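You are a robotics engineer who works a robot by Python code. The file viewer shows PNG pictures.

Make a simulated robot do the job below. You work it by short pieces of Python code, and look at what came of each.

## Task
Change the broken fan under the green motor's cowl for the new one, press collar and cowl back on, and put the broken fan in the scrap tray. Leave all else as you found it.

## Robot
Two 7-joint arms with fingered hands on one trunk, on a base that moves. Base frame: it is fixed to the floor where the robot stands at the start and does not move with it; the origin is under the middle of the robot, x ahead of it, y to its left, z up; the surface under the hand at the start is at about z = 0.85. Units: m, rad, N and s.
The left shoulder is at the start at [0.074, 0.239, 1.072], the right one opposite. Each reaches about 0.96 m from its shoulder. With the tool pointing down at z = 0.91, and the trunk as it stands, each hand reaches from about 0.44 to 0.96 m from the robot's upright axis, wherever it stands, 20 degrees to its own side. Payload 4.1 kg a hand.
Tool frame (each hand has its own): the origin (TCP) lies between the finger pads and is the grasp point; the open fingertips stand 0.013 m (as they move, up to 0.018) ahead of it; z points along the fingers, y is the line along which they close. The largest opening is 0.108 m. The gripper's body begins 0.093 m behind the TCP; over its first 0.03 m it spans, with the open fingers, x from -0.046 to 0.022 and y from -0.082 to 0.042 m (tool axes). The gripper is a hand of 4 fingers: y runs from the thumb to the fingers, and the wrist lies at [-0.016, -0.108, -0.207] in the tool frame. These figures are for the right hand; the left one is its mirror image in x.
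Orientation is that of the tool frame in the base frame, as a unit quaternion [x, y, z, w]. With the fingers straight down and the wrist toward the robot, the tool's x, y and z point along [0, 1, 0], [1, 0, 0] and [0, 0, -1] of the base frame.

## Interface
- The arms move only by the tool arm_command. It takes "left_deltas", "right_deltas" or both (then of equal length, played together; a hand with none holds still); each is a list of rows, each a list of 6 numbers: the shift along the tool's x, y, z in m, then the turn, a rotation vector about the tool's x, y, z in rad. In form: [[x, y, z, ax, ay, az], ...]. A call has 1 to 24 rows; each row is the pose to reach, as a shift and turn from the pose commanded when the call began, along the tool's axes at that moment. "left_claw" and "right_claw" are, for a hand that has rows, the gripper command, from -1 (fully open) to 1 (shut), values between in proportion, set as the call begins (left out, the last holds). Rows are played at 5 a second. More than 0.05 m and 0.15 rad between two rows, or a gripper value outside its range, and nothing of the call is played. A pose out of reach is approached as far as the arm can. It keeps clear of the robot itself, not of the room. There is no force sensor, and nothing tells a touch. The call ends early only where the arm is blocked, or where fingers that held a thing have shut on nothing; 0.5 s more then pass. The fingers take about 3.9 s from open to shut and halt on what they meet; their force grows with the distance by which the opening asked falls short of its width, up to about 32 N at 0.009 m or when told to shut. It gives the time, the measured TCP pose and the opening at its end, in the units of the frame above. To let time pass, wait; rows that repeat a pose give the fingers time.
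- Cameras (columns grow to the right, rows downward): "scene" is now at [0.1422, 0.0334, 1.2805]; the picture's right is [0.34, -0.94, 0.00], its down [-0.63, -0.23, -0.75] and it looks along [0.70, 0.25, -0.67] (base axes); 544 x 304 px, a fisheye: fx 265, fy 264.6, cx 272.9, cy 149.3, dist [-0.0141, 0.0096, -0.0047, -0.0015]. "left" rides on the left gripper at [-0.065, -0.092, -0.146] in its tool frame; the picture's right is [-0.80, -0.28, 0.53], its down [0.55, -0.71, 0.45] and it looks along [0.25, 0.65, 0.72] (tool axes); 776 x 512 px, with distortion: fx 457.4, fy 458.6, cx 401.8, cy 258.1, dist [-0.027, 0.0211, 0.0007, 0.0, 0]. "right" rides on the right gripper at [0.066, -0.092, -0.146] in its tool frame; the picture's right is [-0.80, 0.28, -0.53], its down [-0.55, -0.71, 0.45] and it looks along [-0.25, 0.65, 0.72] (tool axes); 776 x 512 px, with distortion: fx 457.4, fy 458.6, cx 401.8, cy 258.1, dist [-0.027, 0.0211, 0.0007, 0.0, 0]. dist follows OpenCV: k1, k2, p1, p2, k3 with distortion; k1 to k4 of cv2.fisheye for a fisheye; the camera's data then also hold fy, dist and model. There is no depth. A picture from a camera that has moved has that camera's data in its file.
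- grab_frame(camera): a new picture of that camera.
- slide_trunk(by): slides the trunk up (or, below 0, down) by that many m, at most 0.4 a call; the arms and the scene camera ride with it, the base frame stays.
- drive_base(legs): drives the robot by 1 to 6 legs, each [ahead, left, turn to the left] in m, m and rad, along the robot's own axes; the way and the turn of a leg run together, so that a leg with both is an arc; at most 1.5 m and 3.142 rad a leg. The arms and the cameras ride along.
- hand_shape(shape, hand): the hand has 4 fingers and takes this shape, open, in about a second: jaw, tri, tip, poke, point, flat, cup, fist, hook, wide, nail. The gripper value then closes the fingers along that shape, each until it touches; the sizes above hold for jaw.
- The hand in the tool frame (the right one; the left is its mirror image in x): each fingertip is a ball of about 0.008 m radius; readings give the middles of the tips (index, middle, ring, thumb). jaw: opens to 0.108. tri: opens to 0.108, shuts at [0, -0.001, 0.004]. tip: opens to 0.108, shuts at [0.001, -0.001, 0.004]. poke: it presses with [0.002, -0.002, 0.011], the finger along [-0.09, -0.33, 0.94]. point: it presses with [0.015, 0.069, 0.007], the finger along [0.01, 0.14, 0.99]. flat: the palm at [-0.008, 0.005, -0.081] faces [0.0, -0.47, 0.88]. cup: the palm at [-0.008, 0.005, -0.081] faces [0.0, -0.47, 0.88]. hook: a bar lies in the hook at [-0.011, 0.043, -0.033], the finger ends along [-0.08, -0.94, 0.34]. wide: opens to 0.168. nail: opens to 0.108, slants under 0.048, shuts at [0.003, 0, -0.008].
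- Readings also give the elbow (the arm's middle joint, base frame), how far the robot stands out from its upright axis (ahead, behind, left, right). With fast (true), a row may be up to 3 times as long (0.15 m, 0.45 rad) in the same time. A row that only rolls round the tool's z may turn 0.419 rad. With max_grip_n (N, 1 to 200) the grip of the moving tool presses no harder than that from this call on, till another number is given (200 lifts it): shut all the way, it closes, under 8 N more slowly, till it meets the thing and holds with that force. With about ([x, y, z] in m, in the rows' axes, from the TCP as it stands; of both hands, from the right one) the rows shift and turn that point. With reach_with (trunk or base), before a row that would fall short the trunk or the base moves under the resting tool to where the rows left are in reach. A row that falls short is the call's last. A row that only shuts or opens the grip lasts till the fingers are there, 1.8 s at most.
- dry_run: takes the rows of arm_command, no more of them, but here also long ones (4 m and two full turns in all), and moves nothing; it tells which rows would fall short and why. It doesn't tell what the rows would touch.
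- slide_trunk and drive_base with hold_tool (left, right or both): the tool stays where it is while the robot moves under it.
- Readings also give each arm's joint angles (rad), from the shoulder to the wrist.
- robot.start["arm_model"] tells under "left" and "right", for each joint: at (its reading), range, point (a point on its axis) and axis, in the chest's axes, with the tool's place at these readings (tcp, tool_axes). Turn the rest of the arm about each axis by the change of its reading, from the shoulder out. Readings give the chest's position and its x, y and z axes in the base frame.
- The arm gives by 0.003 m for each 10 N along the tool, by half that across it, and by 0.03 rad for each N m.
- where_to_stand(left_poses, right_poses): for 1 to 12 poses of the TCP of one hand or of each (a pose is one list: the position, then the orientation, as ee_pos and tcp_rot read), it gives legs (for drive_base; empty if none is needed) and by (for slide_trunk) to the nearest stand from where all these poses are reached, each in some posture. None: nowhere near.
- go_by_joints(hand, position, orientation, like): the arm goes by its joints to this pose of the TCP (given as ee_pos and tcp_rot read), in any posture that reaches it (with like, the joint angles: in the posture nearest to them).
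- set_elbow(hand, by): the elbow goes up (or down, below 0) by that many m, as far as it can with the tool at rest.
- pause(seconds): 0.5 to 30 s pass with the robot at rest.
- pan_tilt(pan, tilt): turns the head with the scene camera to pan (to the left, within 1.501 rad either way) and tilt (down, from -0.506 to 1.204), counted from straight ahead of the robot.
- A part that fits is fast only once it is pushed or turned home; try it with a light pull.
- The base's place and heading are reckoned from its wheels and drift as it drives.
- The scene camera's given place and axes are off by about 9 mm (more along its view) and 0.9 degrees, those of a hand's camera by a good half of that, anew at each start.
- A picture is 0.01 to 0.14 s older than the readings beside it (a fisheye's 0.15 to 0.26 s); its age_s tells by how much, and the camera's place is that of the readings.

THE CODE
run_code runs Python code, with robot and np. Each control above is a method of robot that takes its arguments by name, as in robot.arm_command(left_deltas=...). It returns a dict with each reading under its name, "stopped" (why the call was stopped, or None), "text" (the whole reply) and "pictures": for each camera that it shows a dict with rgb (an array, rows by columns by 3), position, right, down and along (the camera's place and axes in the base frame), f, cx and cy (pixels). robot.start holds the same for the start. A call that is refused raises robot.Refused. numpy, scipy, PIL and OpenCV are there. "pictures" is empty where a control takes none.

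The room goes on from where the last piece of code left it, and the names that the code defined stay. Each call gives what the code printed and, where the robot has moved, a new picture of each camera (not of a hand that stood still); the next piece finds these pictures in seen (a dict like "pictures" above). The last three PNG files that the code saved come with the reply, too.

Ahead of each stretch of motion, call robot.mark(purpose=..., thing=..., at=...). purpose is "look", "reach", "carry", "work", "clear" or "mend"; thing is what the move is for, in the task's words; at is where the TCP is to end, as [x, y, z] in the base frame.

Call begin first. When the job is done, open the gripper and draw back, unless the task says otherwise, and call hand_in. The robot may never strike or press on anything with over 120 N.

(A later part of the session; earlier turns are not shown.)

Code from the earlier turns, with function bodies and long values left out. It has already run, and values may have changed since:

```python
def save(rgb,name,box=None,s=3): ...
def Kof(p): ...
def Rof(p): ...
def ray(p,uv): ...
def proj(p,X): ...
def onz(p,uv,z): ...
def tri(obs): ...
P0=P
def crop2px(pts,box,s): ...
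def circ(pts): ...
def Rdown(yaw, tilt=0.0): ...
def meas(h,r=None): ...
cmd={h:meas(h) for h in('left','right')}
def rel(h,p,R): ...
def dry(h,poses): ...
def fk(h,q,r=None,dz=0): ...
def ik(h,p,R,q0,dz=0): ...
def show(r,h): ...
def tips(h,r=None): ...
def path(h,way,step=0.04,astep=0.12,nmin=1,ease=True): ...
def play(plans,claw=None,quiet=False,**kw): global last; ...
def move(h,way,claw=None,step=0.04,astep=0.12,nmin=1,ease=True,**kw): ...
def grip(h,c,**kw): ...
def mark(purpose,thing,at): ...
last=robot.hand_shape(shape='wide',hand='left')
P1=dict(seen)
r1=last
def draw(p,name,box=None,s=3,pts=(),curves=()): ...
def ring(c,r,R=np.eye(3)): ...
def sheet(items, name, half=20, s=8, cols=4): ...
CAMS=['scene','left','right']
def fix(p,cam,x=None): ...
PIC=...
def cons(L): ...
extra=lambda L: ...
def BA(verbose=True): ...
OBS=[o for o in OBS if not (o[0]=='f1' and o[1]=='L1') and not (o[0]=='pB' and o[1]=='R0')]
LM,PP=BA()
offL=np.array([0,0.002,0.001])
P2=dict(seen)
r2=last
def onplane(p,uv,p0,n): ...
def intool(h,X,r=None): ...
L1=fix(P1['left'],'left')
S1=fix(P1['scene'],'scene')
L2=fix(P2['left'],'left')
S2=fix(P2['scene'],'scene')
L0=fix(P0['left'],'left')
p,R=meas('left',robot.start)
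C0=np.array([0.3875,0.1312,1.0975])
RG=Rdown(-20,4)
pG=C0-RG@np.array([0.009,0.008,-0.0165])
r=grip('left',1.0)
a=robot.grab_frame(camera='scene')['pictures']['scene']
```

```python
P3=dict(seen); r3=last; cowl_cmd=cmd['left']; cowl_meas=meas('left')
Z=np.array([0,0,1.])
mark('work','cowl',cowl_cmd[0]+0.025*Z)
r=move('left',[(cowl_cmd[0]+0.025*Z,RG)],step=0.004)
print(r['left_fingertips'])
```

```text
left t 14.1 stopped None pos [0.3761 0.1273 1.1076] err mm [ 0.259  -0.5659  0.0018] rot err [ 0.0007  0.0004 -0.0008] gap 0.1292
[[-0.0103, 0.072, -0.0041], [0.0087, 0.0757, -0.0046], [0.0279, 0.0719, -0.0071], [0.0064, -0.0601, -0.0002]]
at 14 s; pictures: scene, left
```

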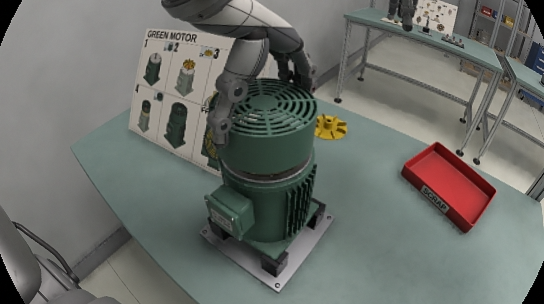

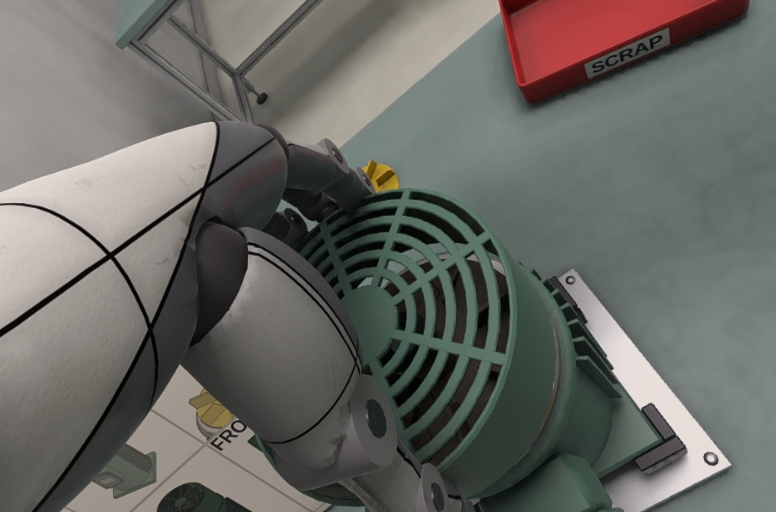

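```python
P4=dict(seen); r4=last
park=np.array([0.42,0.40,1.20])
mark('carry','cowl',park)
r=move('left',[(cowl_cmd[0]+0.05*Z,RG),(cowl_cmd[0]+0.085*Z,RG),(cowl_cmd[0]+[0.008,0.05,0.112],RG),(park,Rdown(-5,4))],step=0.025)
print(r['left_fingertips'],r['left_joint angles'])
a=robot.grab_frame(camera='scene')['pictures']['scene']
save(a['rgb'],'a.png',(205,100,330,210),9)
```

```text
left t 17.8 stopped None pos [0.4181 0.3983 1.1999] err mm [-1.9 -1.7 -0.1] rot err [-0.0017 -0.0004 -0.0004] gap 0.1295
[[-0.0088, 0.0722, -0.0029], [0.0087, 0.0757, -0.0046], [0.0281, 0.0719, -0.0063], [0.0073, -0.0596, 0.0003]] [-0.017, 1.967, 0.726, 1.733, -1.189, 1.587, -2.805]
at 18 s; pictures: scene, left, a.png
```

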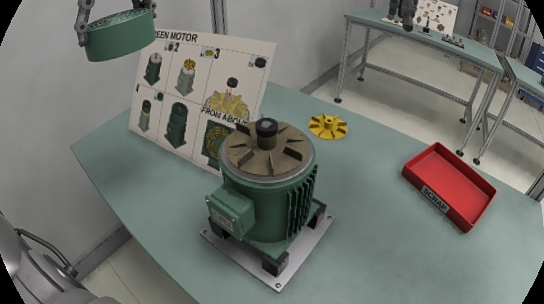

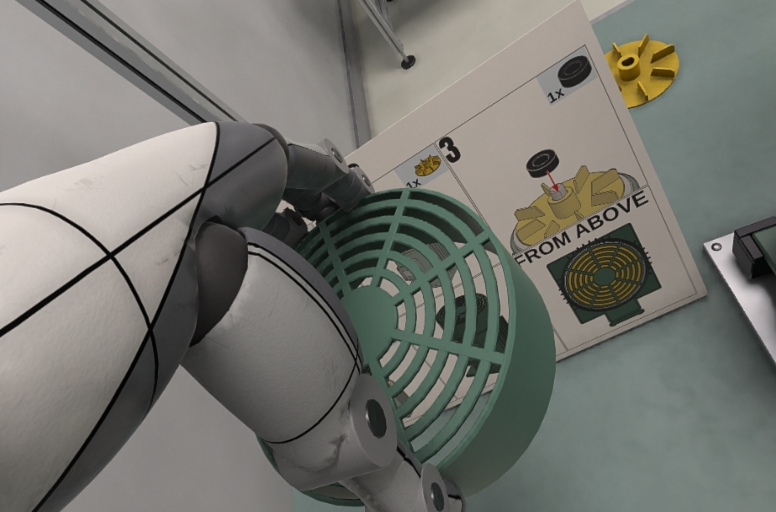

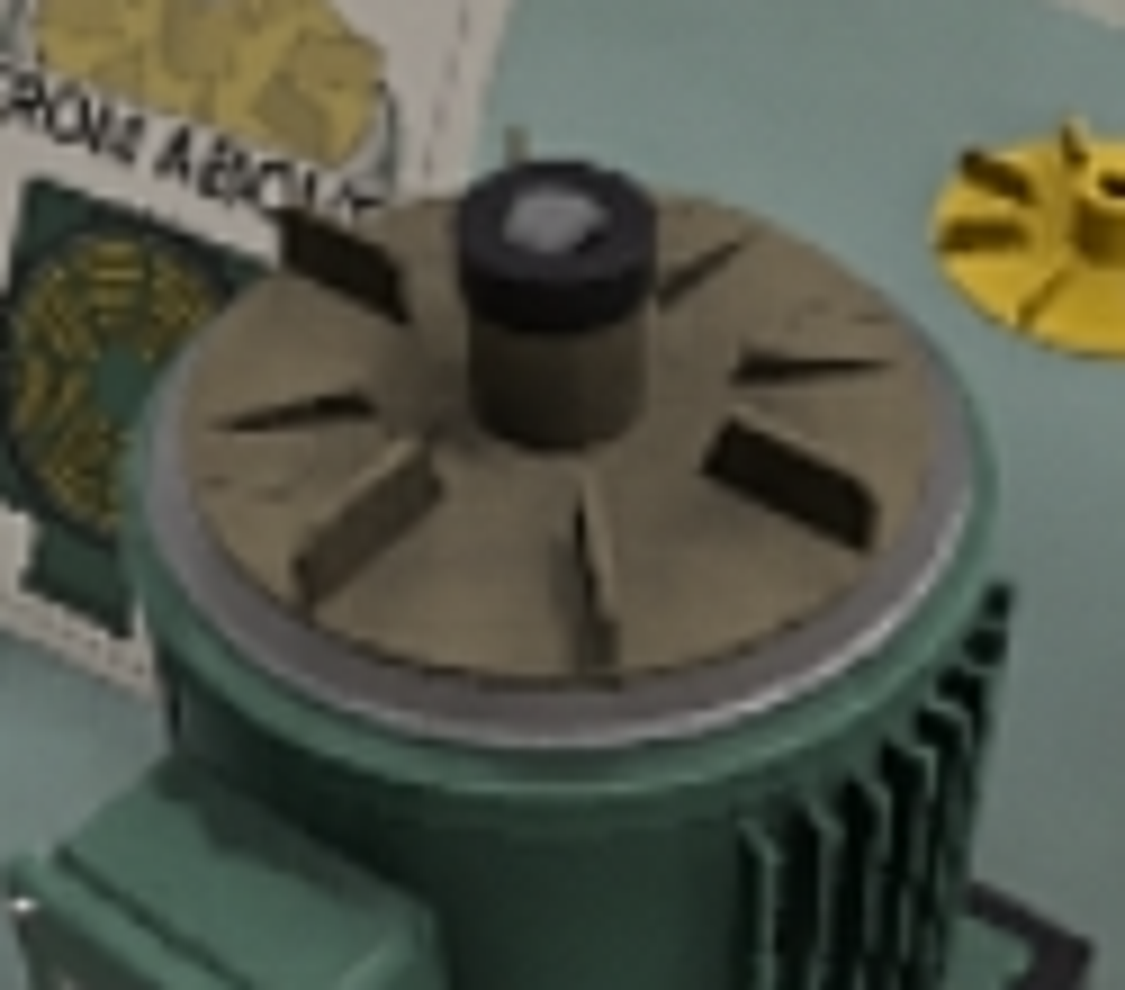

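```python
P5=dict(seen); r5=last
def avg(cam,n=6):
    ps=[robot.grab_frame(camera=cam)['pictures'][cam] for _ in range(n)]
    q=dict(ps[-1]); q['rgb']=np.round(np.mean([p['rgb'] for p in ps],0)).astype(np.uint8); return q
S5raw=avg('scene'); S5=fix(S5raw,'scene'); b=(205,100)
def zaxis(p,uv,c):
    d=ray(p,uv)[0]; t=((c[:2]-p['position'][:2])@d[:2])/(d[:2]@d[:2]); return p['position']+d*t
M=np.array([0.388,0.131])
print('collar top',zaxis(S5,crop2px([(557,221)],b,9),M),'shaft',zaxis(S5,crop2px([(556,218)],b,9),M))
u=(S5['position'][:2]-M);u/=np.linalg.norm(u)
print('collar bottom',zaxis(S5,crop2px([(557,335)],b,9),M+u*0.013),'hub bottom',zaxis(S5,crop2px([(557,450)],b,9),M+u*0.0124))
print(circ(onz(S5,crop2px([(457,222),(557,160),(657,222),(557,285)],b,9),1.086)))
f=onz(S5,crop2px([(560,255),(608,215)],b,9),1.086);print(f,np.degrees(np.arctan2(*(f[1]-f[0])[1::-1])))
bl=onz(S5,crop2px([(865,548),(607,678),(305,605),(283,262)],b,9),1.056)-[*M,0];print(np.degrees(np.arctan2(bl[:,1],bl[:,0])))
draw(S5,'a.png',(245,108,290,158),20,[],[ring([*M,1.086],0.013),ring([*M,1.086],0.007)])
q=np.array(last['right_joint angles'])
for yaw in [30,15,0,-15,-30,-45,-60,-75]:
    s=ik('right',np.array([*M,1.08]),Rdown(yaw),q);q=s[0];print(yaw,*s)
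for yaw in [-30,-45,-60]: print(yaw,dry('right',[([*M,1.15],Rdown(yaw)),([*M,1.07],Rdown(yaw))]).split('\n')[0])
for yaw in [30,45,60,90]: print('fan',yaw,dry('right',[([0.738,0.089,1.0],Rdown(yaw)),([0.738,0.089,0.87],Rdown(yaw))]).split('\n')[0])
```

```text
collar top [0.3883 0.1302 1.0887] shaft [0.3883 0.1303 1.0892]
collar bottom [0.3761 0.1256 1.0793] hub bottom [0.3766 0.1261 1.0582]
(array([0.3919, 0.1316, 0.0141]), np.float64(0.00041578804952730614))
[[0.3846 0.1283 1.086 ]
 [0.3954 0.1254 1.086 ]] -15.200171194874244
[-105.0563 -151.8533  161.5996   71.4859]
30 [ 2.201   0.6284 -1.3206  1.9245 -1.5273  1.2554 -1.7825] 0.5887295860385462 0.00024936927115207593 [ 0.384  -0.253   1.3477]
15 [ 2.2987  0.5752 -1.3908  1.8897 -1.489   1.3448 -1.5349] 0.6235325007583592 0.0003544010948394675 [ 0.3641 -0.2244  1.3712]
0 [ 2.3824  0.514  -1.4629  1.8309 -1.4136  1.4293 -1.3244] 0.5777915144166421 0.00047636714030775223 [ 0.3449 -0.1946  1.3881]
-15 [ 2.4523  0.4504 -1.5391  1.7545 -1.3102  1.5051 -1.1442] 0.5019833102554878 0.0005978180038801235 [ 0.3271 -0.1656  1.3989]
-30 [ 2.5077  0.3877 -1.6191  1.6673 -1.1878  1.5744 -0.9862] 0.43275007477153293 0.0007815009543497639 [ 0.3119 -0.1388  1.4042]
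-45 [ 2.5483  0.3285 -1.7024  1.5761 -1.0526  1.6397 -0.8419] 0.3673815313546551 0.0011294661577891702 [ 0.3004 -0.1151  1.4048]
-60 [ 2.5731  0.275  -1.7866  1.4869 -0.9103  1.7034 -0.7015] 0.3037718892350614 0.0016065987327688047 [ 0.2933 -0.0951  1.4016]
-75 [ 2.5799  0.2306 -1.8659  1.4054 -0.7671  1.7656 -0.5535] 0.24152676578159804 0.0022765784149269062 [ 0.292  -0.08    1.3953]
-30 every row is in reach
-45 every row is in reach
-60 every row is in reach
fan 30 every row is in reach
fan 45 right hand would fall short: row 1, 2 (row 1: joint 7 at its end (1 is at the shoulder); short by 0.019 m and 0.052 rad; another posture of the arm reaches the last pose; with reach_with the robot looks for a place from which the rows are in reach)
fan 60 right hand would fall short: row 1, 2 (row 1: joint 7 at its end (1 is at the shoulder); short by 0.07 m and 0.297 rad; another posture of the arm reaches the last pose; with reach_with the robot looks for a place from which the rows are in reach)
fan 90 right hand would fall short: row 1, 2 (row 1: joint 7 at its end (1 is at the shoulder); short by 0.129 m and 0.785 rad; another posture of the arm reaches the last pose; with reach_with the robot looks for a place from which the rows are in reach)
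at 18 s; pictures: scene, a.png
```

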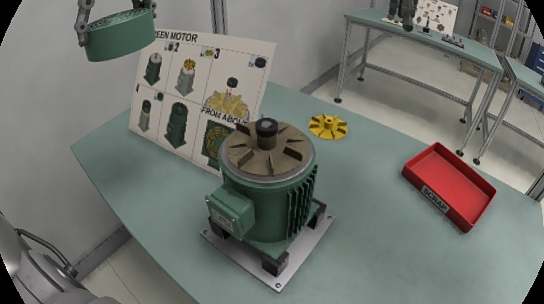

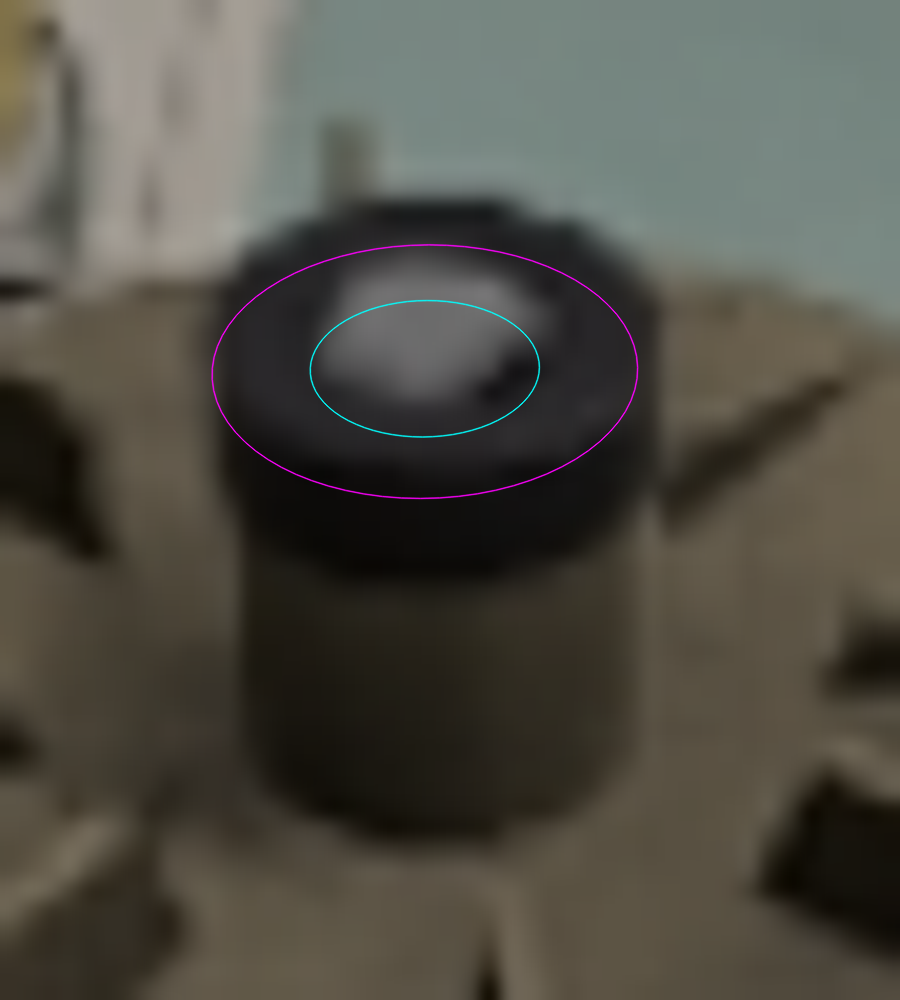

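```python
def claw_for(gap): return 1-2*gap/0.108
RM=Rdown(-62)
pH=np.array([*M,1.125])
mark('reach','collar',pH)
last=robot.hand_shape(shape='tri',hand='right')
r=move('right',[([0.45,0.09,1.17],Rdown(-45)),(pH,RM)],claw=claw_for(0.05))
print(r['right_fingertips'],r['right_joint angles'],r['chest position']); show(r,'left')
```

```text
right t 22.1 stopped None pos [0.3881 0.1296 1.127 ] err mm [ 0.1 -1.4  2. ] rot err [ 0.0029 -0.0034  0.0022] gap 0.0508
[[0.0093, 0.033, 0.0043], [-0.0103, 0.033, 0.0041], [-0.0274, -0.0082, -0.0603], [-0.0035, -0.0328, 0.0027]] [2.574, 0.321, -1.717, 1.424, -0.923, 1.833, -0.714] [0.0031, 0.0029, 1.0712]
left t 22.1 stopped None pos [0.418  0.3983 1.1999] err mm [-2.  -1.7 -0.1] rot err [-0.0017 -0.0004 -0.0004] gap 0.1293
at 22 s; pictures: scene, right
```

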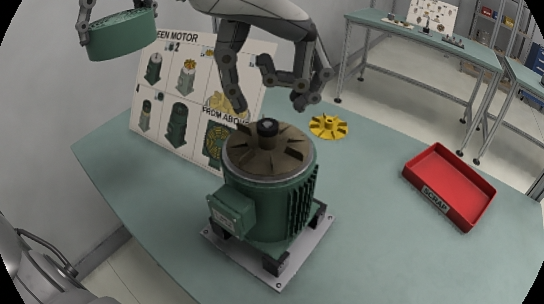

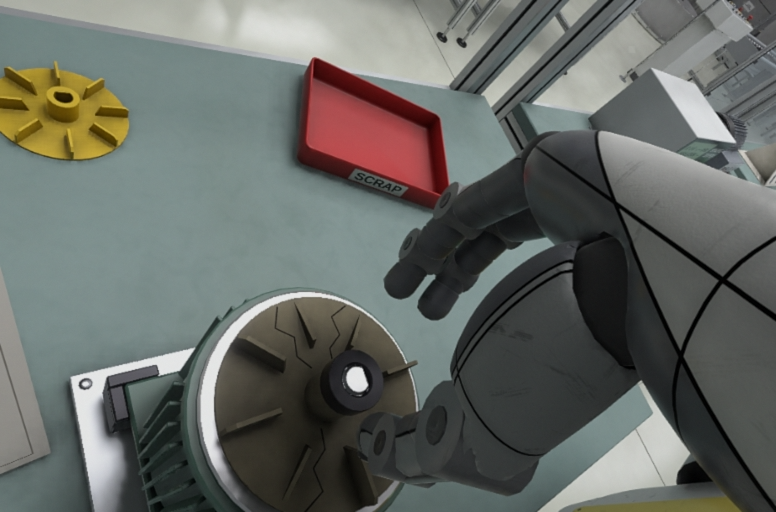

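```python
P6={'scene':avg('scene'),'right':avg('right')}; r6=last
it=[('hub R6',P6['right'],(63,97)),('hC R6',P6['right'],(85.5,384)),('f3 R6',P6['right'],(442,37.5)),('f4 R6',P6['right'],(462,42.5)),
('f3 S0',P0['scene'],(459.5,152.7)),('f4 S0',P0['scene'],(476,161.3)),('hub L5',P5['left'],(628,62)),('hC L5',P5['left'],(716,246.5)),('f1 L5',P5['left'],(408,62.5)),
('hA L4',P4['left'],(711,458.5)),('hB L4',P4['left'],(570.5,280)),('f3 L2',P2['left'],(497,5)),
('hub S6',P6['scene'],(330,119.5)),('hA S6',P6['scene'],(279.5,285)),('hB S6',P6['scene'],(330.5,217.5)),('hD S6',P6['scene'],(206,231.5)),('f1 S6',P6['scene'],(338,100)),('col S6',P6['scene'],(268,124)),('col S5',S5raw,(266.4,124.1)),('f3 S6',P6['scene'],(460,152.7))]
sheet(it,'a.png',16,10,5)
draw(fix(P6['right'],'right'),'b.png',(295,335,400,435),10,[],[ring([*M,1.0887],0.014),ring([*M,1.0887],0.007),ring([*M,1.058],0.0124)])
```

```text
at 22 s; pictures: a.png, b.png
```

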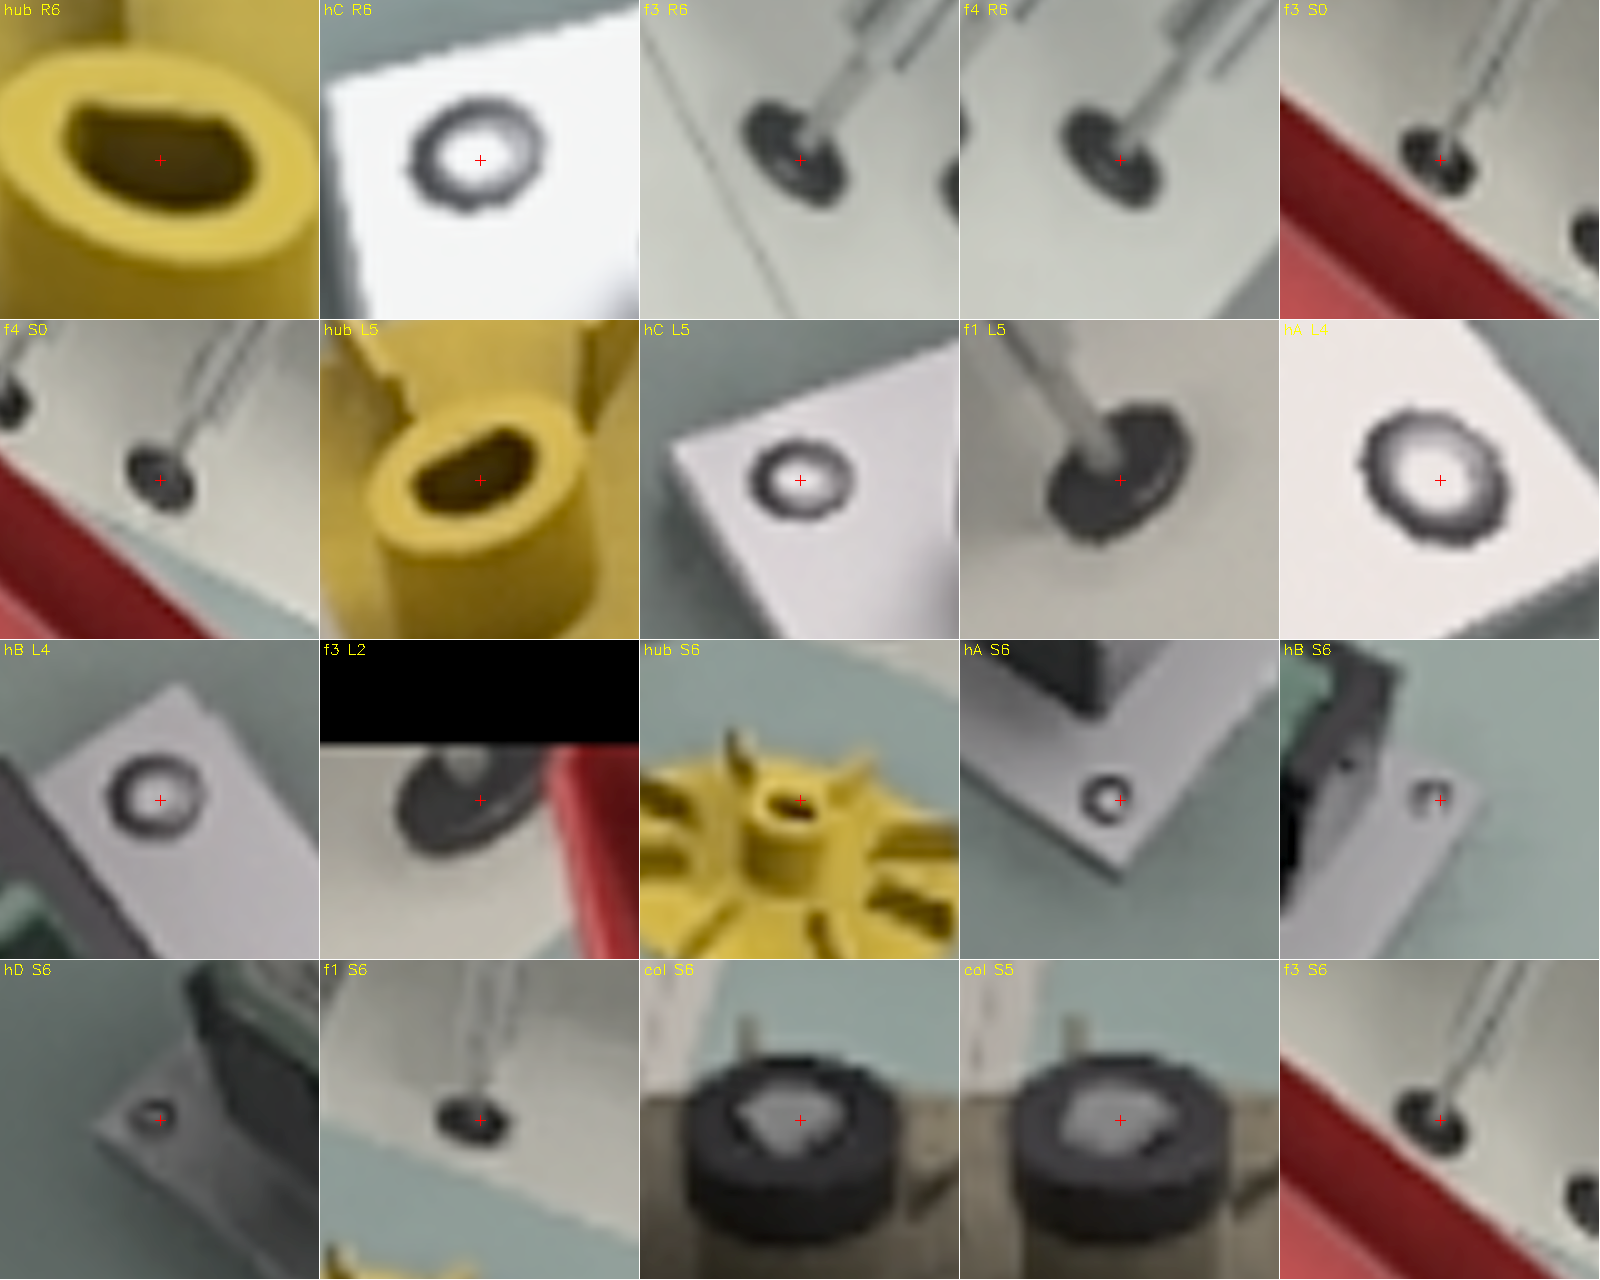

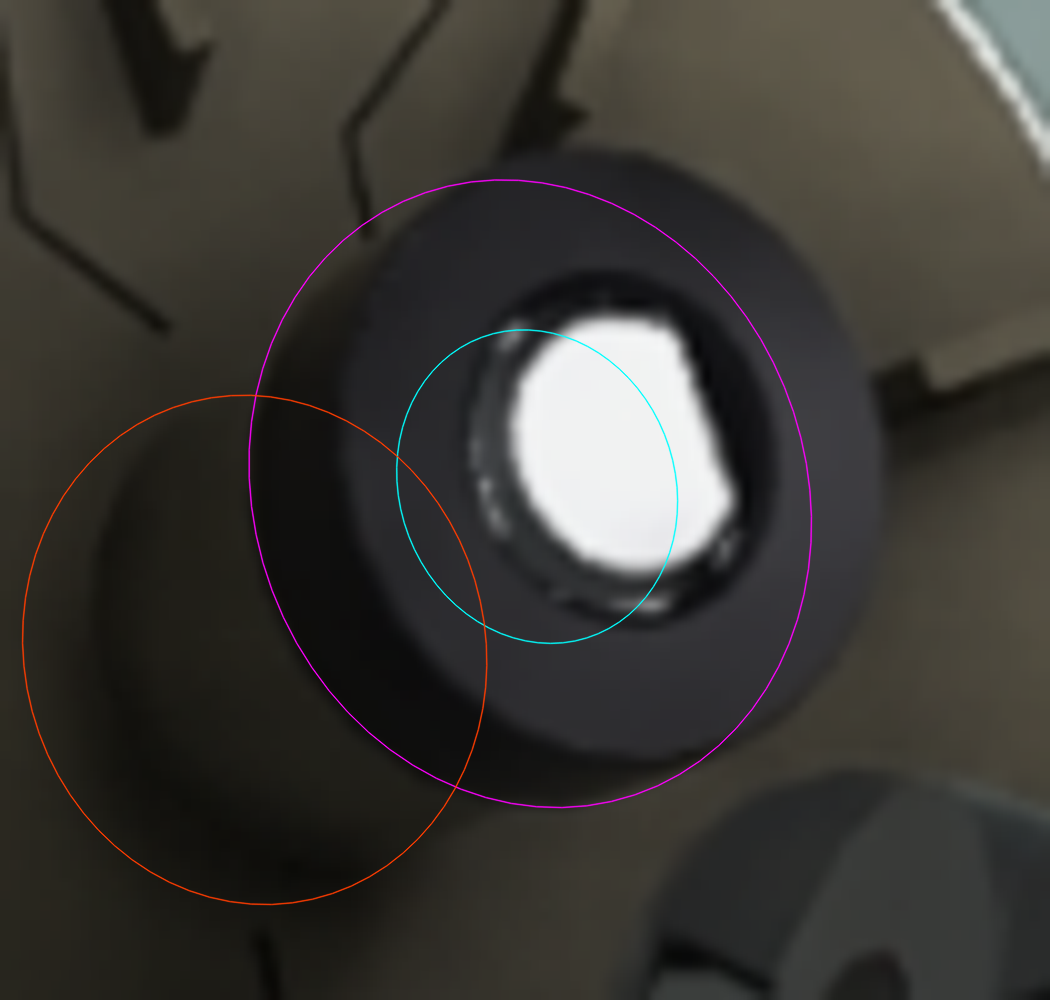

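```python
PIC.update({'R6':(P6['right'],'right'),'S6':(P6['scene'],'scene'),'S5':(S5raw,'scene'),'L5':(P5['left'],'left'),'L4':(P4['left'],'left')})
OBS+=[('hub','R6',(63,96.4)),('hC','R6',(85.2,383.4)),('f3','R6',(441.4,36.9)),('f4','R6',(461.1,42.3)),('f3','S0',(459.2,152.9)),('f4','S0',(476,161.2)),('f3','L1',(504.7,23.2)),
('hub','L5',(627.6,61.3)),('hC','L5',(716.2,246.5)),('f1','L5',(407.9,61.8)),('hA','L4',(710.5,458.3)),('hB','L4',(570.1,279.7)),
('hub','S6',(329.1,119.9)),('hA','S6',(278.3,285)),('hB','S6',(329.6,217.4)),('hD','S6',(205.3,231.2)),('f1','S6',(337.3,100.3)),('f3','S6',(459.1,153)),
('col','S6',(267.1,123.7)),('col','S5',(266.3,124.0)),('col','R6',tuple(crop2px([(622,449)],(295,335),10)[0]))]
extra=lambda L:list((L['col']-L['cowl'])[:2]/0.0003)+[(L['f3'][2]-L['f1'][2])/0.002,(L['f4'][2]-L['f1'][2])/0.002]
LM,PP=BA()
draw(PP['R6'],'a.png',(190,230,470,512),4,tips('right'),[ring(LM['col'],0.014),ring(LM['col'],0.007),ring(LM['col']-[0,0,0.0305],0.0124),ring(LM['col']-[0,0,0.0305],0.0537)])
draw(PP['S6'],'b.png',(205,50,335,190),8,tips('right'),[ring(LM['col'],0.014),ring(LM['col'],0.007),ring(LM['col']-[0,0,0.0305],0.0124),ring(LM['col']-[0,0,0.0305],0.0537)])
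```

```text
cost 27173.44535512087 n 84
scene [ 0.0822 -0.0503 -0.0496 -0.0917 -0.1572  0.0013] [0.0012 0.0014 0.0016 0.0024 0.0022 0.0022]
left [-0.022  -0.05    0.0293 -0.1445  0.0613  0.0174] [0.0009 0.0009 0.0013 0.0019 0.0021 0.0019]
right [ 0.0317  0.0071  0.1667  0.0004 -0.323  -0.0346] [0.0007 0.0006 0.0011 0.0021 0.0022 0.002 ]
card [0.629  0.219  1.1037] [0.0012 0.0008 0.0015]
col [0.3937 0.0997 1.1265] [0.0007 0.0007 0.0013]
cowl [0.3938 0.1053 1.1358] [0.0008 0.0007 0.0014]
f1 [1.3711 0.3061 0.487 ] [0.0039 0.0023 0.0035]
f2 [1.5943 0.2391 0.4946] [0.0055 0.0027 0.004 ]
f3 [ 1.0377 -0.4525  0.5571] [0.0039 0.0033 0.0038]
f4 [ 1.0464 -0.5867  0.5133] [0.0042 0.0043 0.004 ]
hA [0.2673 0.0685 0.8032] [0.001  0.0009 0.0018]
hB [0.4473 0.0154 0.8037] [0.001  0.0009 0.0017]
hC [0.4994 0.1876 0.8032] [0.0009 0.0008 0.0017]
hD [0.3178 0.2456 0.8055] [0.0009 0.0009 0.0018]
hub [0.7306 0.1242 0.8314] [0.001  0.0009 0.0014]
pB [0.4503 0.0084 0.8045] [0.0011 0.0009 0.002 ]
  big ('hub', 'L1', (385.8, 230.3)) [-50.2573  41.2262]
  big ('hub', 'L0', (689.1, 108.2)) [-10.0519   9.6947]
  big ('hub', 'R0', (174.2, 298.5)) [-11.5862  -4.8071]
  big ('hub', 'S0', (328.4, 120)) [-6.7339  6.0914]
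  big ('hB', 'L1', (594.5, 323.8)) [ -0.4836 -11.351 ]
  big ('hA', 'L1', (734.8, 504.6)) [ 0.8632 -3.224 ]
  big ('hC', 'L0', (769.4, 310.4)) [ -4.5311 -13.6683]
  big ('hD', 'S0', (204.7, 231.6)) [30.997  -2.1648]
  big ('hA', 'S0', (277.4, 284.9)) [-5.4842 -8.5948]
  big ('hB', 'S0', (329.1, 217.5)) [2.4298 6.3319]
  big ('cowl', 'S0', (266.1, 117.8)) [ -1.1149 -14.8304]
  big ('cowl', 'L1', (437.8, 383)) [ 9.2314 -2.0416]
  big ('f1', 'S0', (337.4, 100.2)) [-23.2895 -23.7829]
  big ('f1', 'L0', (459.5, 75.1)) [9.3097 1.4568]
  big ('f1', 'R0', (330.7, 89.8)) [6.8891 8.3068]
  big ('f2', 'S0', (360.3, 78.9)) [-29.5449 -14.6408]
  big ('f2', 'L0', (448, 7.4)) [ 7.843  14.6665]
  big ('f2', 'R0', (397.9, 60.2)) [18.9397 -0.464 ]
  big ('card', 'L0', (644.7, 63.3)) [-0.7057 -5.3848]
  big ('card', 'S0', (275.7, 42.9)) [-11.5614  14.8203]
  big ('pB', 'L1', (597, 313)) [-1.8716 -2.002 ]
  big ('pB', 'S0', (334.5, 217.2)) [-2.7416  6.352 ]
  big ('hub', 'R6', (63, 96.4)) [ 60.8744 -25.983 ]
  big ('hC', 'R6', (85.2, 383.4)) [-8.3529 18.3859]
  big ('f3', 'R6', (441.4, 36.9)) [-73.4214  -8.5834]
  big ('f4', 'R6', (461.1, 42.3)) [-16.7427  -3.2635]
  big ('f3', 'S0', (459.2, 152.9)) [17.1427 15.4495]
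  big ('f4', 'S0', (476, 161.2)) [25.4856 25.7045]
  big ('f3', 'L1', (504.7, 23.2)) [ 46.3774 -21.2578]
  big ('hub', 'L5', (627.6, 61.3)) [-10.9644   9.0495]
  big ('hC', 'L5', (716.2, 246.5)) [ 2.4207 -5.4662]
  big ('f1', 'L5', (407.9, 61.8)) [ 4.5264 -4.5036]
  big ('hA', 'L4', (710.5, 458.3)) [2.0389 7.6317]
  big ('hB', 'L4', (570.1, 279.7)) [ 3.9988 -9.1145]
  big ('hub', 'S6', (329.1, 119.9)) [-11.0688   9.3368]
  big ('hA', 'S6', (278.3, 285)) [-10.0331  -5.0903]
  big ('hB', 'S6', (329.6, 217.4)) [-1.1414  9.9303]
  big ('hD', 'S6', (205.3, 231.2)) [26.9005  2.594 ]
  big ('f1', 'S6', (337.3, 100.3)) [-25.4035 -21.3072]
  big ('f3', 'S6', (459.1, 153)) [15.557  17.0659]
  big ('col', 'S6', (267.1, 123.7)) [  4.1342 -10.0312]
  big ('col', 'S5', (266.3, 124.0)) [ 2.5514 -4.6978]
Traceback (most recent call last):
  File "code20", line 9, in <module>
    draw(PP['R6'],'a.png',(190,230,470,512),4,tips('right'),[ring(LM['col'],0.014),ring(LM['col'],0.007),ring(LM['col']-[0,0,0.0305],0.0124),ring(LM['col']-[0,0,0.0305],0.0537)])
    ~~~~^^^^^^^^^^^^^^^^^^^^^^^^^^^^^^^^^^^^^^^^^^^^^^^^^^^^^^^^^^^^^^^^^^^^^^^^^^^^^^^^^^^^^^^^^^^^^^^^^^^^^^^^^^^^^^^^^^^^^^^^^^^^^^^^^^^^^^^^^^^^^^^^^^^^^^^^^^^^^^^^^^^^^^^^^^
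  File "code7", line 8, in draw
    for u in T(pts): cv2.drawMarker(im,(int(round(u[0])),int(round(u[1]))),(255,0,0),cv2.MARKER_CROSS,12,1)
                     ~~~~~~~~~~~~~~^^^^^^^^^^^^^^^^^^^^^^^^^^^^^^^^^^^^^^^^^^^^^^^^^^^^^^^^^^^^^^^^^^^^^^^^
cv2.error: OpenCV(4.12.0) :-1: error: (-5:Bad argument) in function 'drawMarker'
> Overload resolution failed:
>  - Can't parse 'position'. Sequence item with index 0 has a wrong type
>  - Can't parse 'position'. Sequence item with index 0 has a wrong type
at 22 s; pictures: none, as the robot has not moved
```

```python
print(onz(P6['right'],[(441.4,36.9),(461.1,42.3)],0.008))
OBS=[o for o in OBS if not (o[0] in('f3','f4') and o[1]=='R6')]
corr={c:np.zeros(6) for c in CAMS}
LM,PP=BA()
draw(PP['R6'],'a.png',(190,230,470,512),4,tips('right'),[ring(LM['col'],0.014),ring(LM['col'],0.007),ring(LM['col']-[0,0,0.0305],0.0124),ring(LM['col']-[0,0,0.0305],0.0537)])
draw(PP['S6'],'b.png',(205,50,335,190),8,tips('right'),[ring(LM['col'],0.014),ring(LM['col'],0.007),ring(LM['col']-[0,0,0.0305],0.0124),ring(LM['col']-[0,0,0.0305],0.0537)])
```

```text
[[ 1.616  -2.3326  0.008 ]
 [ 1.565  -2.5029  0.008 ]]
cost 15.65051363466413 n 80
scene [ 0.0001 -0.0026  0.002  -0.0002 -0.0008 -0.0032] [0.0012 0.0014 0.0016 0.0025 0.0024 0.0024]
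left [-0.0008  0.0014 -0.0053 -0.0078 -0.001   0.0004] [0.0011 0.0011 0.0015 0.0022 0.0023 0.002 ]
right [-0.0001 -0.0018 -0.0012 -0.0064  0.0136  0.0037] [0.0012 0.001  0.0017 0.0023 0.0029 0.0023]
card [0.6058 0.1945 1.1162] [0.0014 0.0009 0.0015]
col [0.3857 0.1297 1.0907] [0.0009 0.0008 0.0012]
cowl [0.3857 0.1297 1.1002] [0.001  0.0008 0.0013]
f1 [2.3485 0.1775 0.0091] [0.0113 0.0048 0.0049]
f2 [ 2.9414 -0.0038  0.0092] [0.0167 0.0062 0.0052]
f3 [ 1.9877 -1.0077  0.0091] [0.0106 0.0077 0.0053]
f4 [ 1.9373 -1.182   0.0091] [0.0121 0.0102 0.0052]
hA [0.2815 0.0749 0.8611] [0.0011 0.001  0.0017]
hB [0.4404 0.0262 0.8611] [0.0011 0.001  0.0017]
hC [0.4893 0.1847 0.8612] [0.001  0.0009 0.0017]
hD [0.3304 0.2336 0.8611] [0.001  0.0009 0.0017]
hub [0.7346 0.0871 0.8748] [0.0011 0.001  0.0017]
pB [0.4457 0.0162 0.8599] [0.0013 0.001  0.0019]
at 22 s; pictures: a.png, b.png
```

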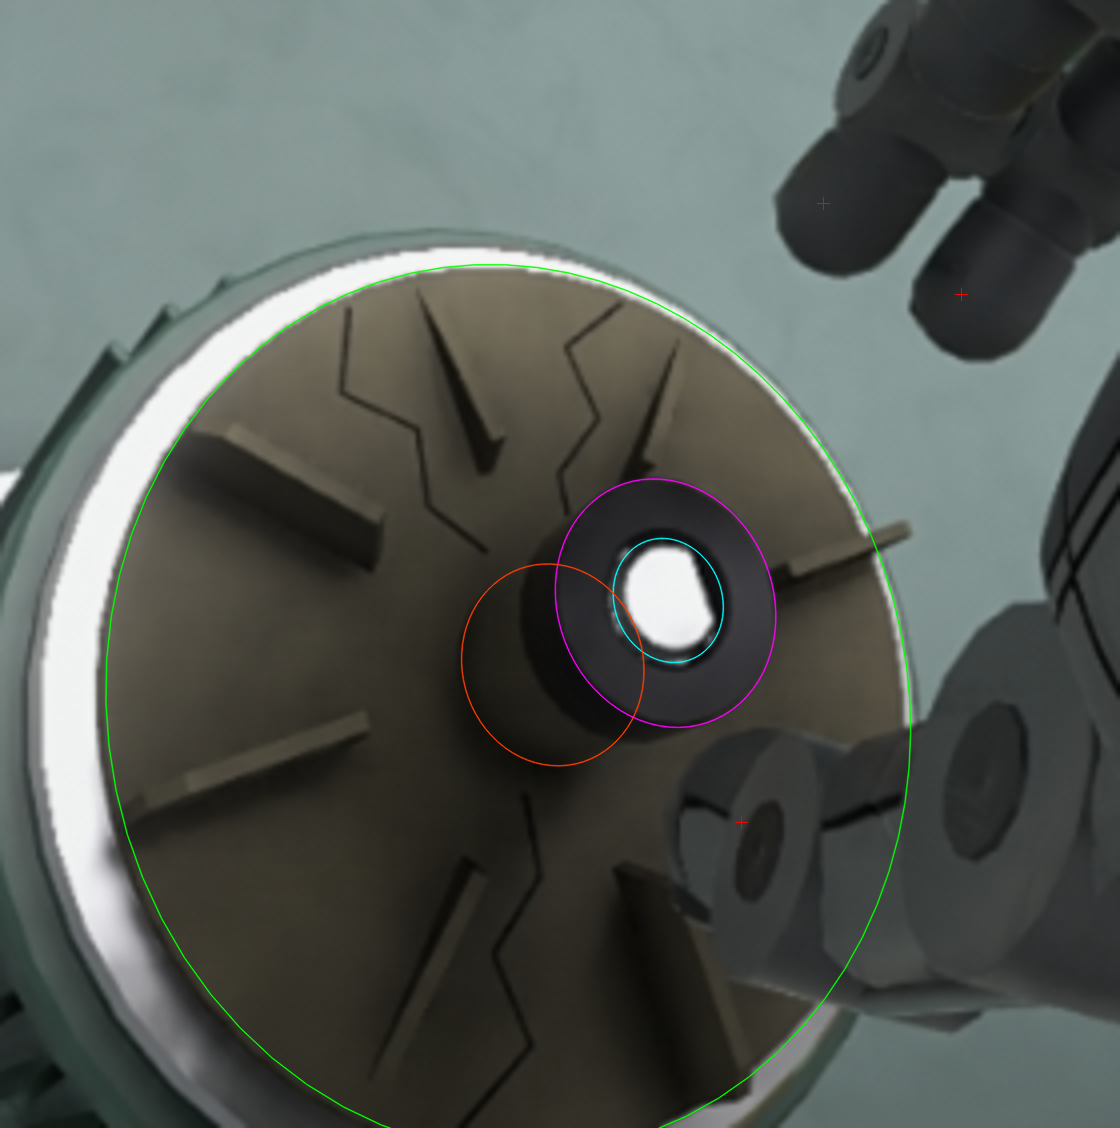

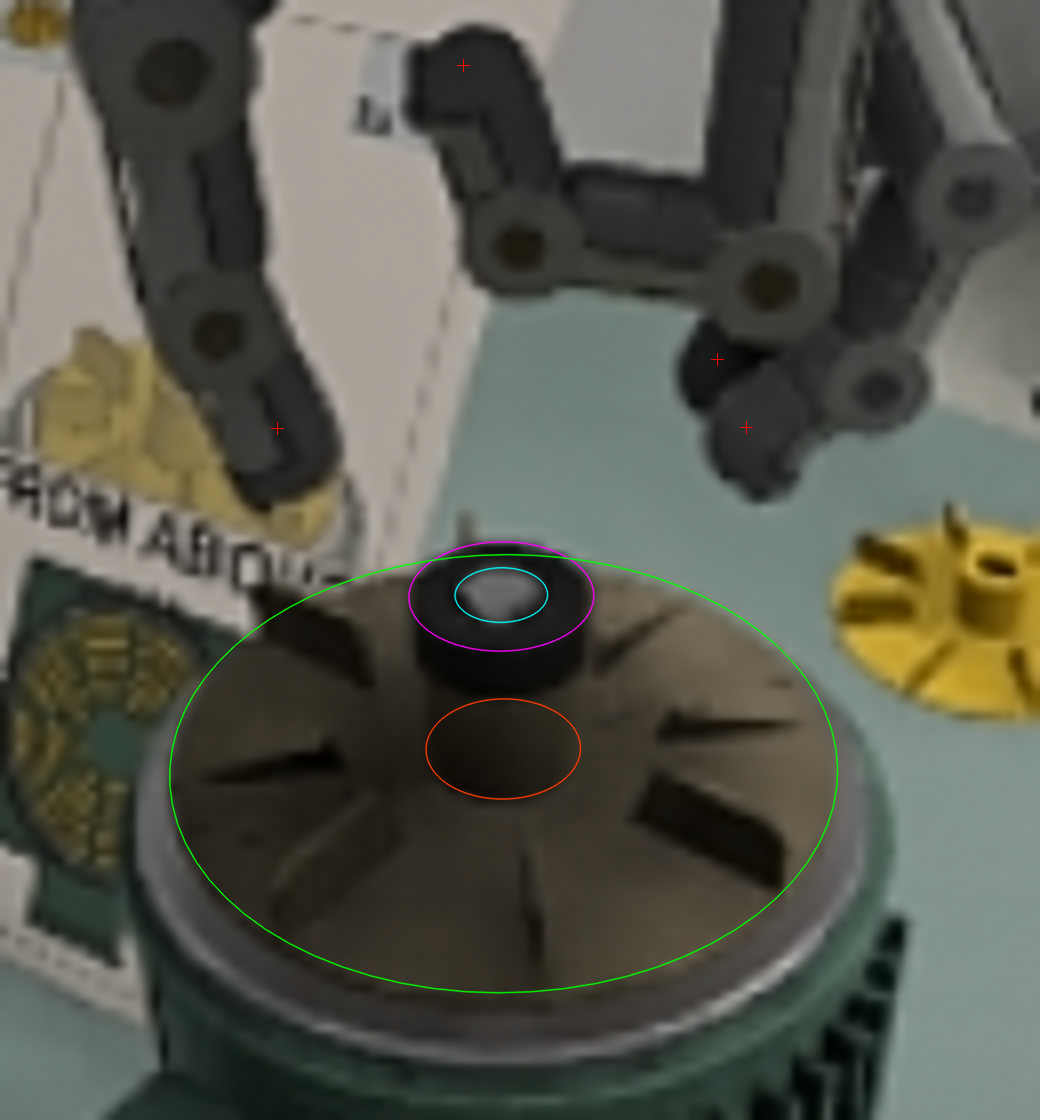

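```python
M=LM['col'][:2].copy(); zc=LM['col'][2]
def off(h):
    p,R=meas(h); return cmd[h][0]-p, cmd[h][1]@R.T
oR,oRR=off('right')
pC=np.array([*M,zc-0.0045])-RM@np.array([-0.0006,0.0012,0.0036])
mark('reach','collar',pC)
r=move('right',[(pC+oR,oRR@RM)],claw=claw_for(0.038),step=0.012)
print(meas('right')[0]-pC, r['right_fingertips'])
P7={'scene':avg('scene',3),'right':avg('right',3)}; r7=last
if np.linalg.norm(meas('right')[0]-pC)<0.0015:
    r=grip('right',1.0,max_grip_n=22); print(r['right_fingertips'])
P8={'scene':avg('scene',3),'right':avg('right',3)}; r8=last
cv=[ring(LM['col'],0.0135),ring(LM['col'],0.007),ring(LM['col']-[0,0,0.009],0.0135)]
draw(fix(P8['right'],'right'),'a.png',(320,260,500,440),6,tips('right'),cv)
draw(fix(P8['scene'],'scene'),'b.png',(225,80,315,170),10,tips('right'),cv)
```

```text
right t 23.6 stopped None pos [0.3849 0.1318 1.0882] err mm [-0.6977 -0.6825  0.4391] rot err [-0.0005  0.0019  0.0025] gap 0.0386
[-0.0008  0.0007 -0.0016] [[0.0083, 0.0259, 0.0042], [-0.0096, 0.0258, 0.0042], [-0.0274, -0.0082, -0.0603], [-0.0012, -0.0272, 0.003]]
at 24 s; pictures: scene, right, a.png, b.png
```

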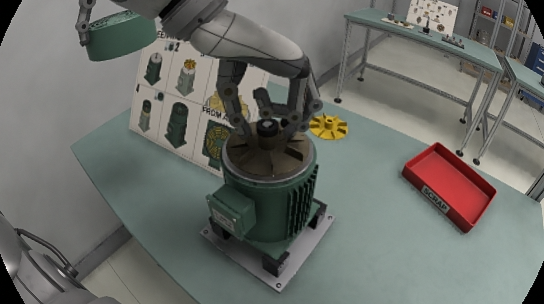

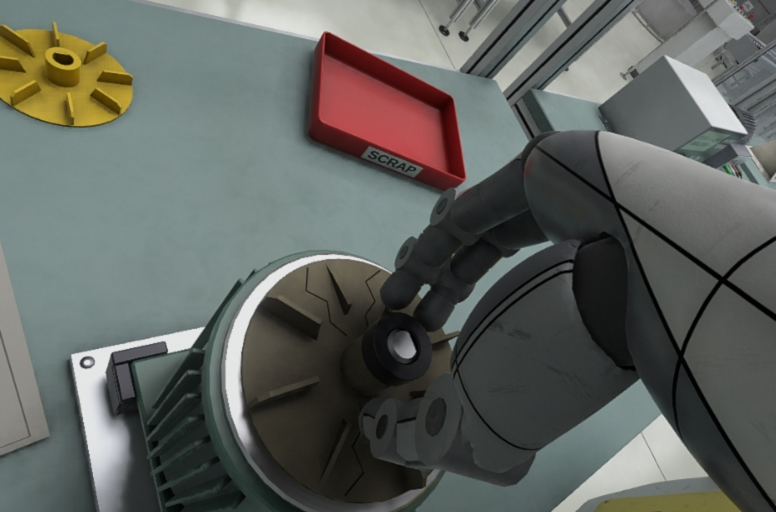

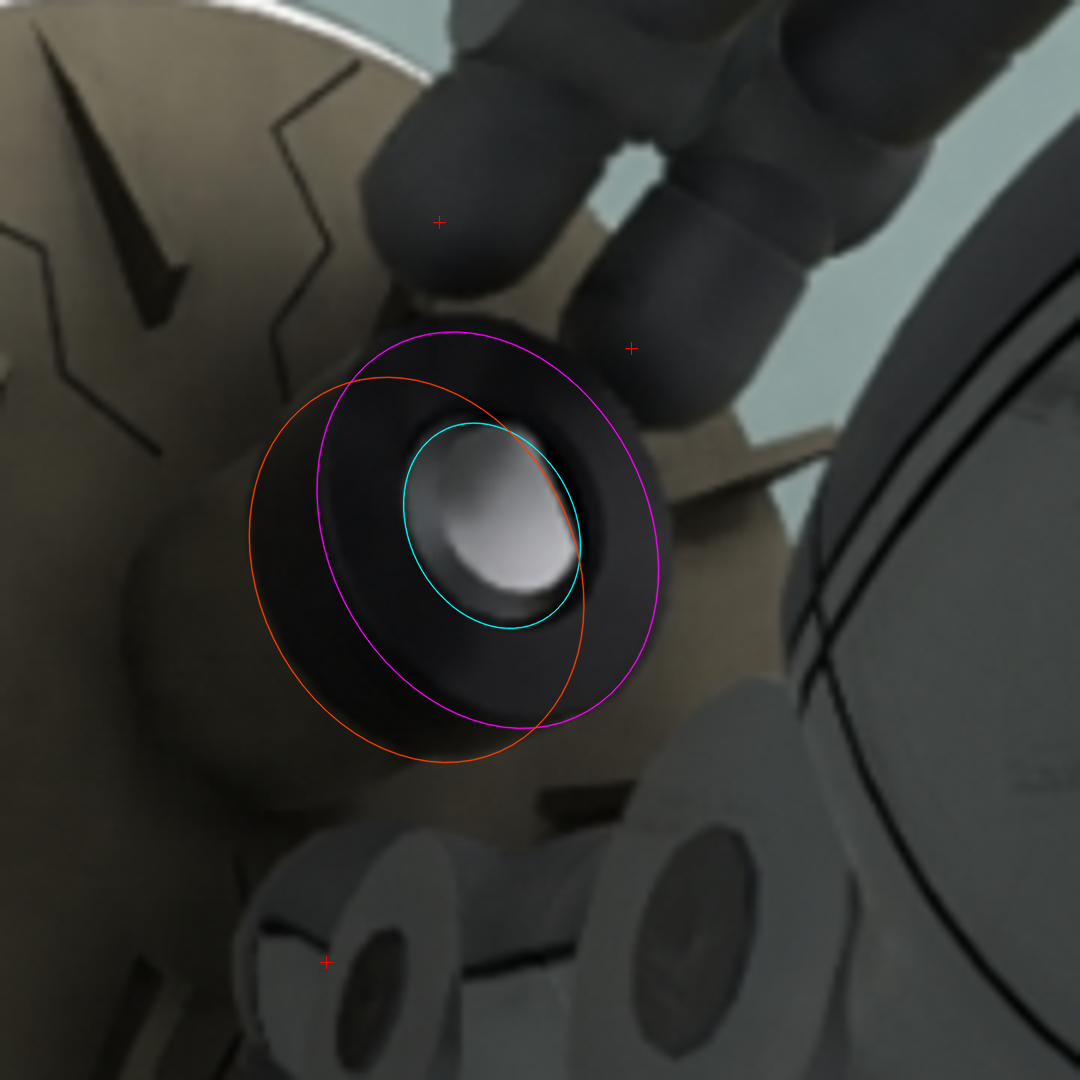

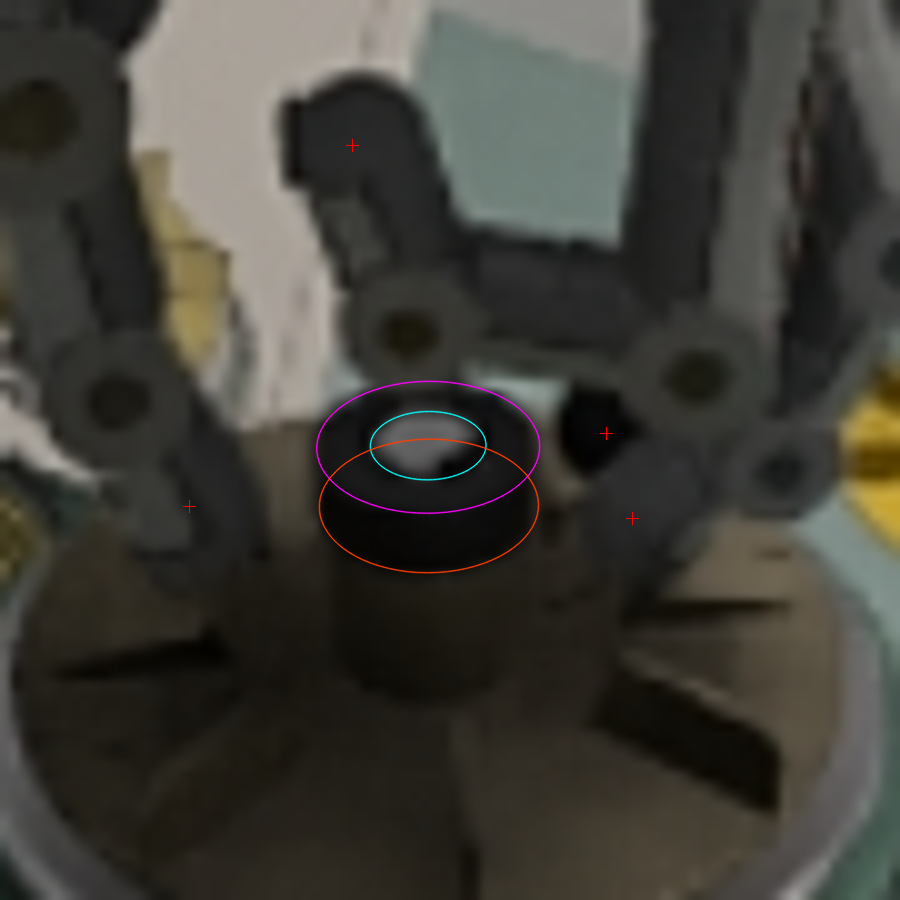

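```python
oR,oRR=off('right')
pC=np.array([*M,zc-0.0045])-RM@np.array([-0.0003,0.0010,0.0065])
mark('reach','collar',pC)
r=move('right',[(pC+oR,oRR@RM)],nmin=2)
print(meas('right')[0]-pC)
r=grip('right',1.0,max_grip_n=22); print(r['right_fingertips'])
P8={'scene':avg('scene',3),'right':avg('right',3)}; r8=last
draw(fix(P8['right'],'right'),'a.png',(320,260,500,440),6,tips('right'),cv)
draw(fix(P8['scene'],'scene'),'b.png',(225,80,315,170),10,tips('right'),cv)
```

```text
right t 24.5 stopped None pos [0.3848 0.1305 1.091 ] err mm [-1.4244 -0.9475 -1.2217] rot err [-0.0019 -0.0005  0.0048] gap 0.039
[-0.0007 -0.0003 -0.0017]
right t 26.2 stopped None pos [0.3844 0.1304 1.0909] err mm [-1.8244 -1.0475 -1.3217] rot err [-0.0019 -0.0005  0.0048] gap 0.0188
[[0.0092, 0.0171, 0.0042], [-0.0102, 0.0141, 0.0043], [-0.0264, -0.0081, -0.0652], [-0.0013, -0.0187, 0.0026]]
at 26 s; pictures: scene, right, a.png, b.png
```

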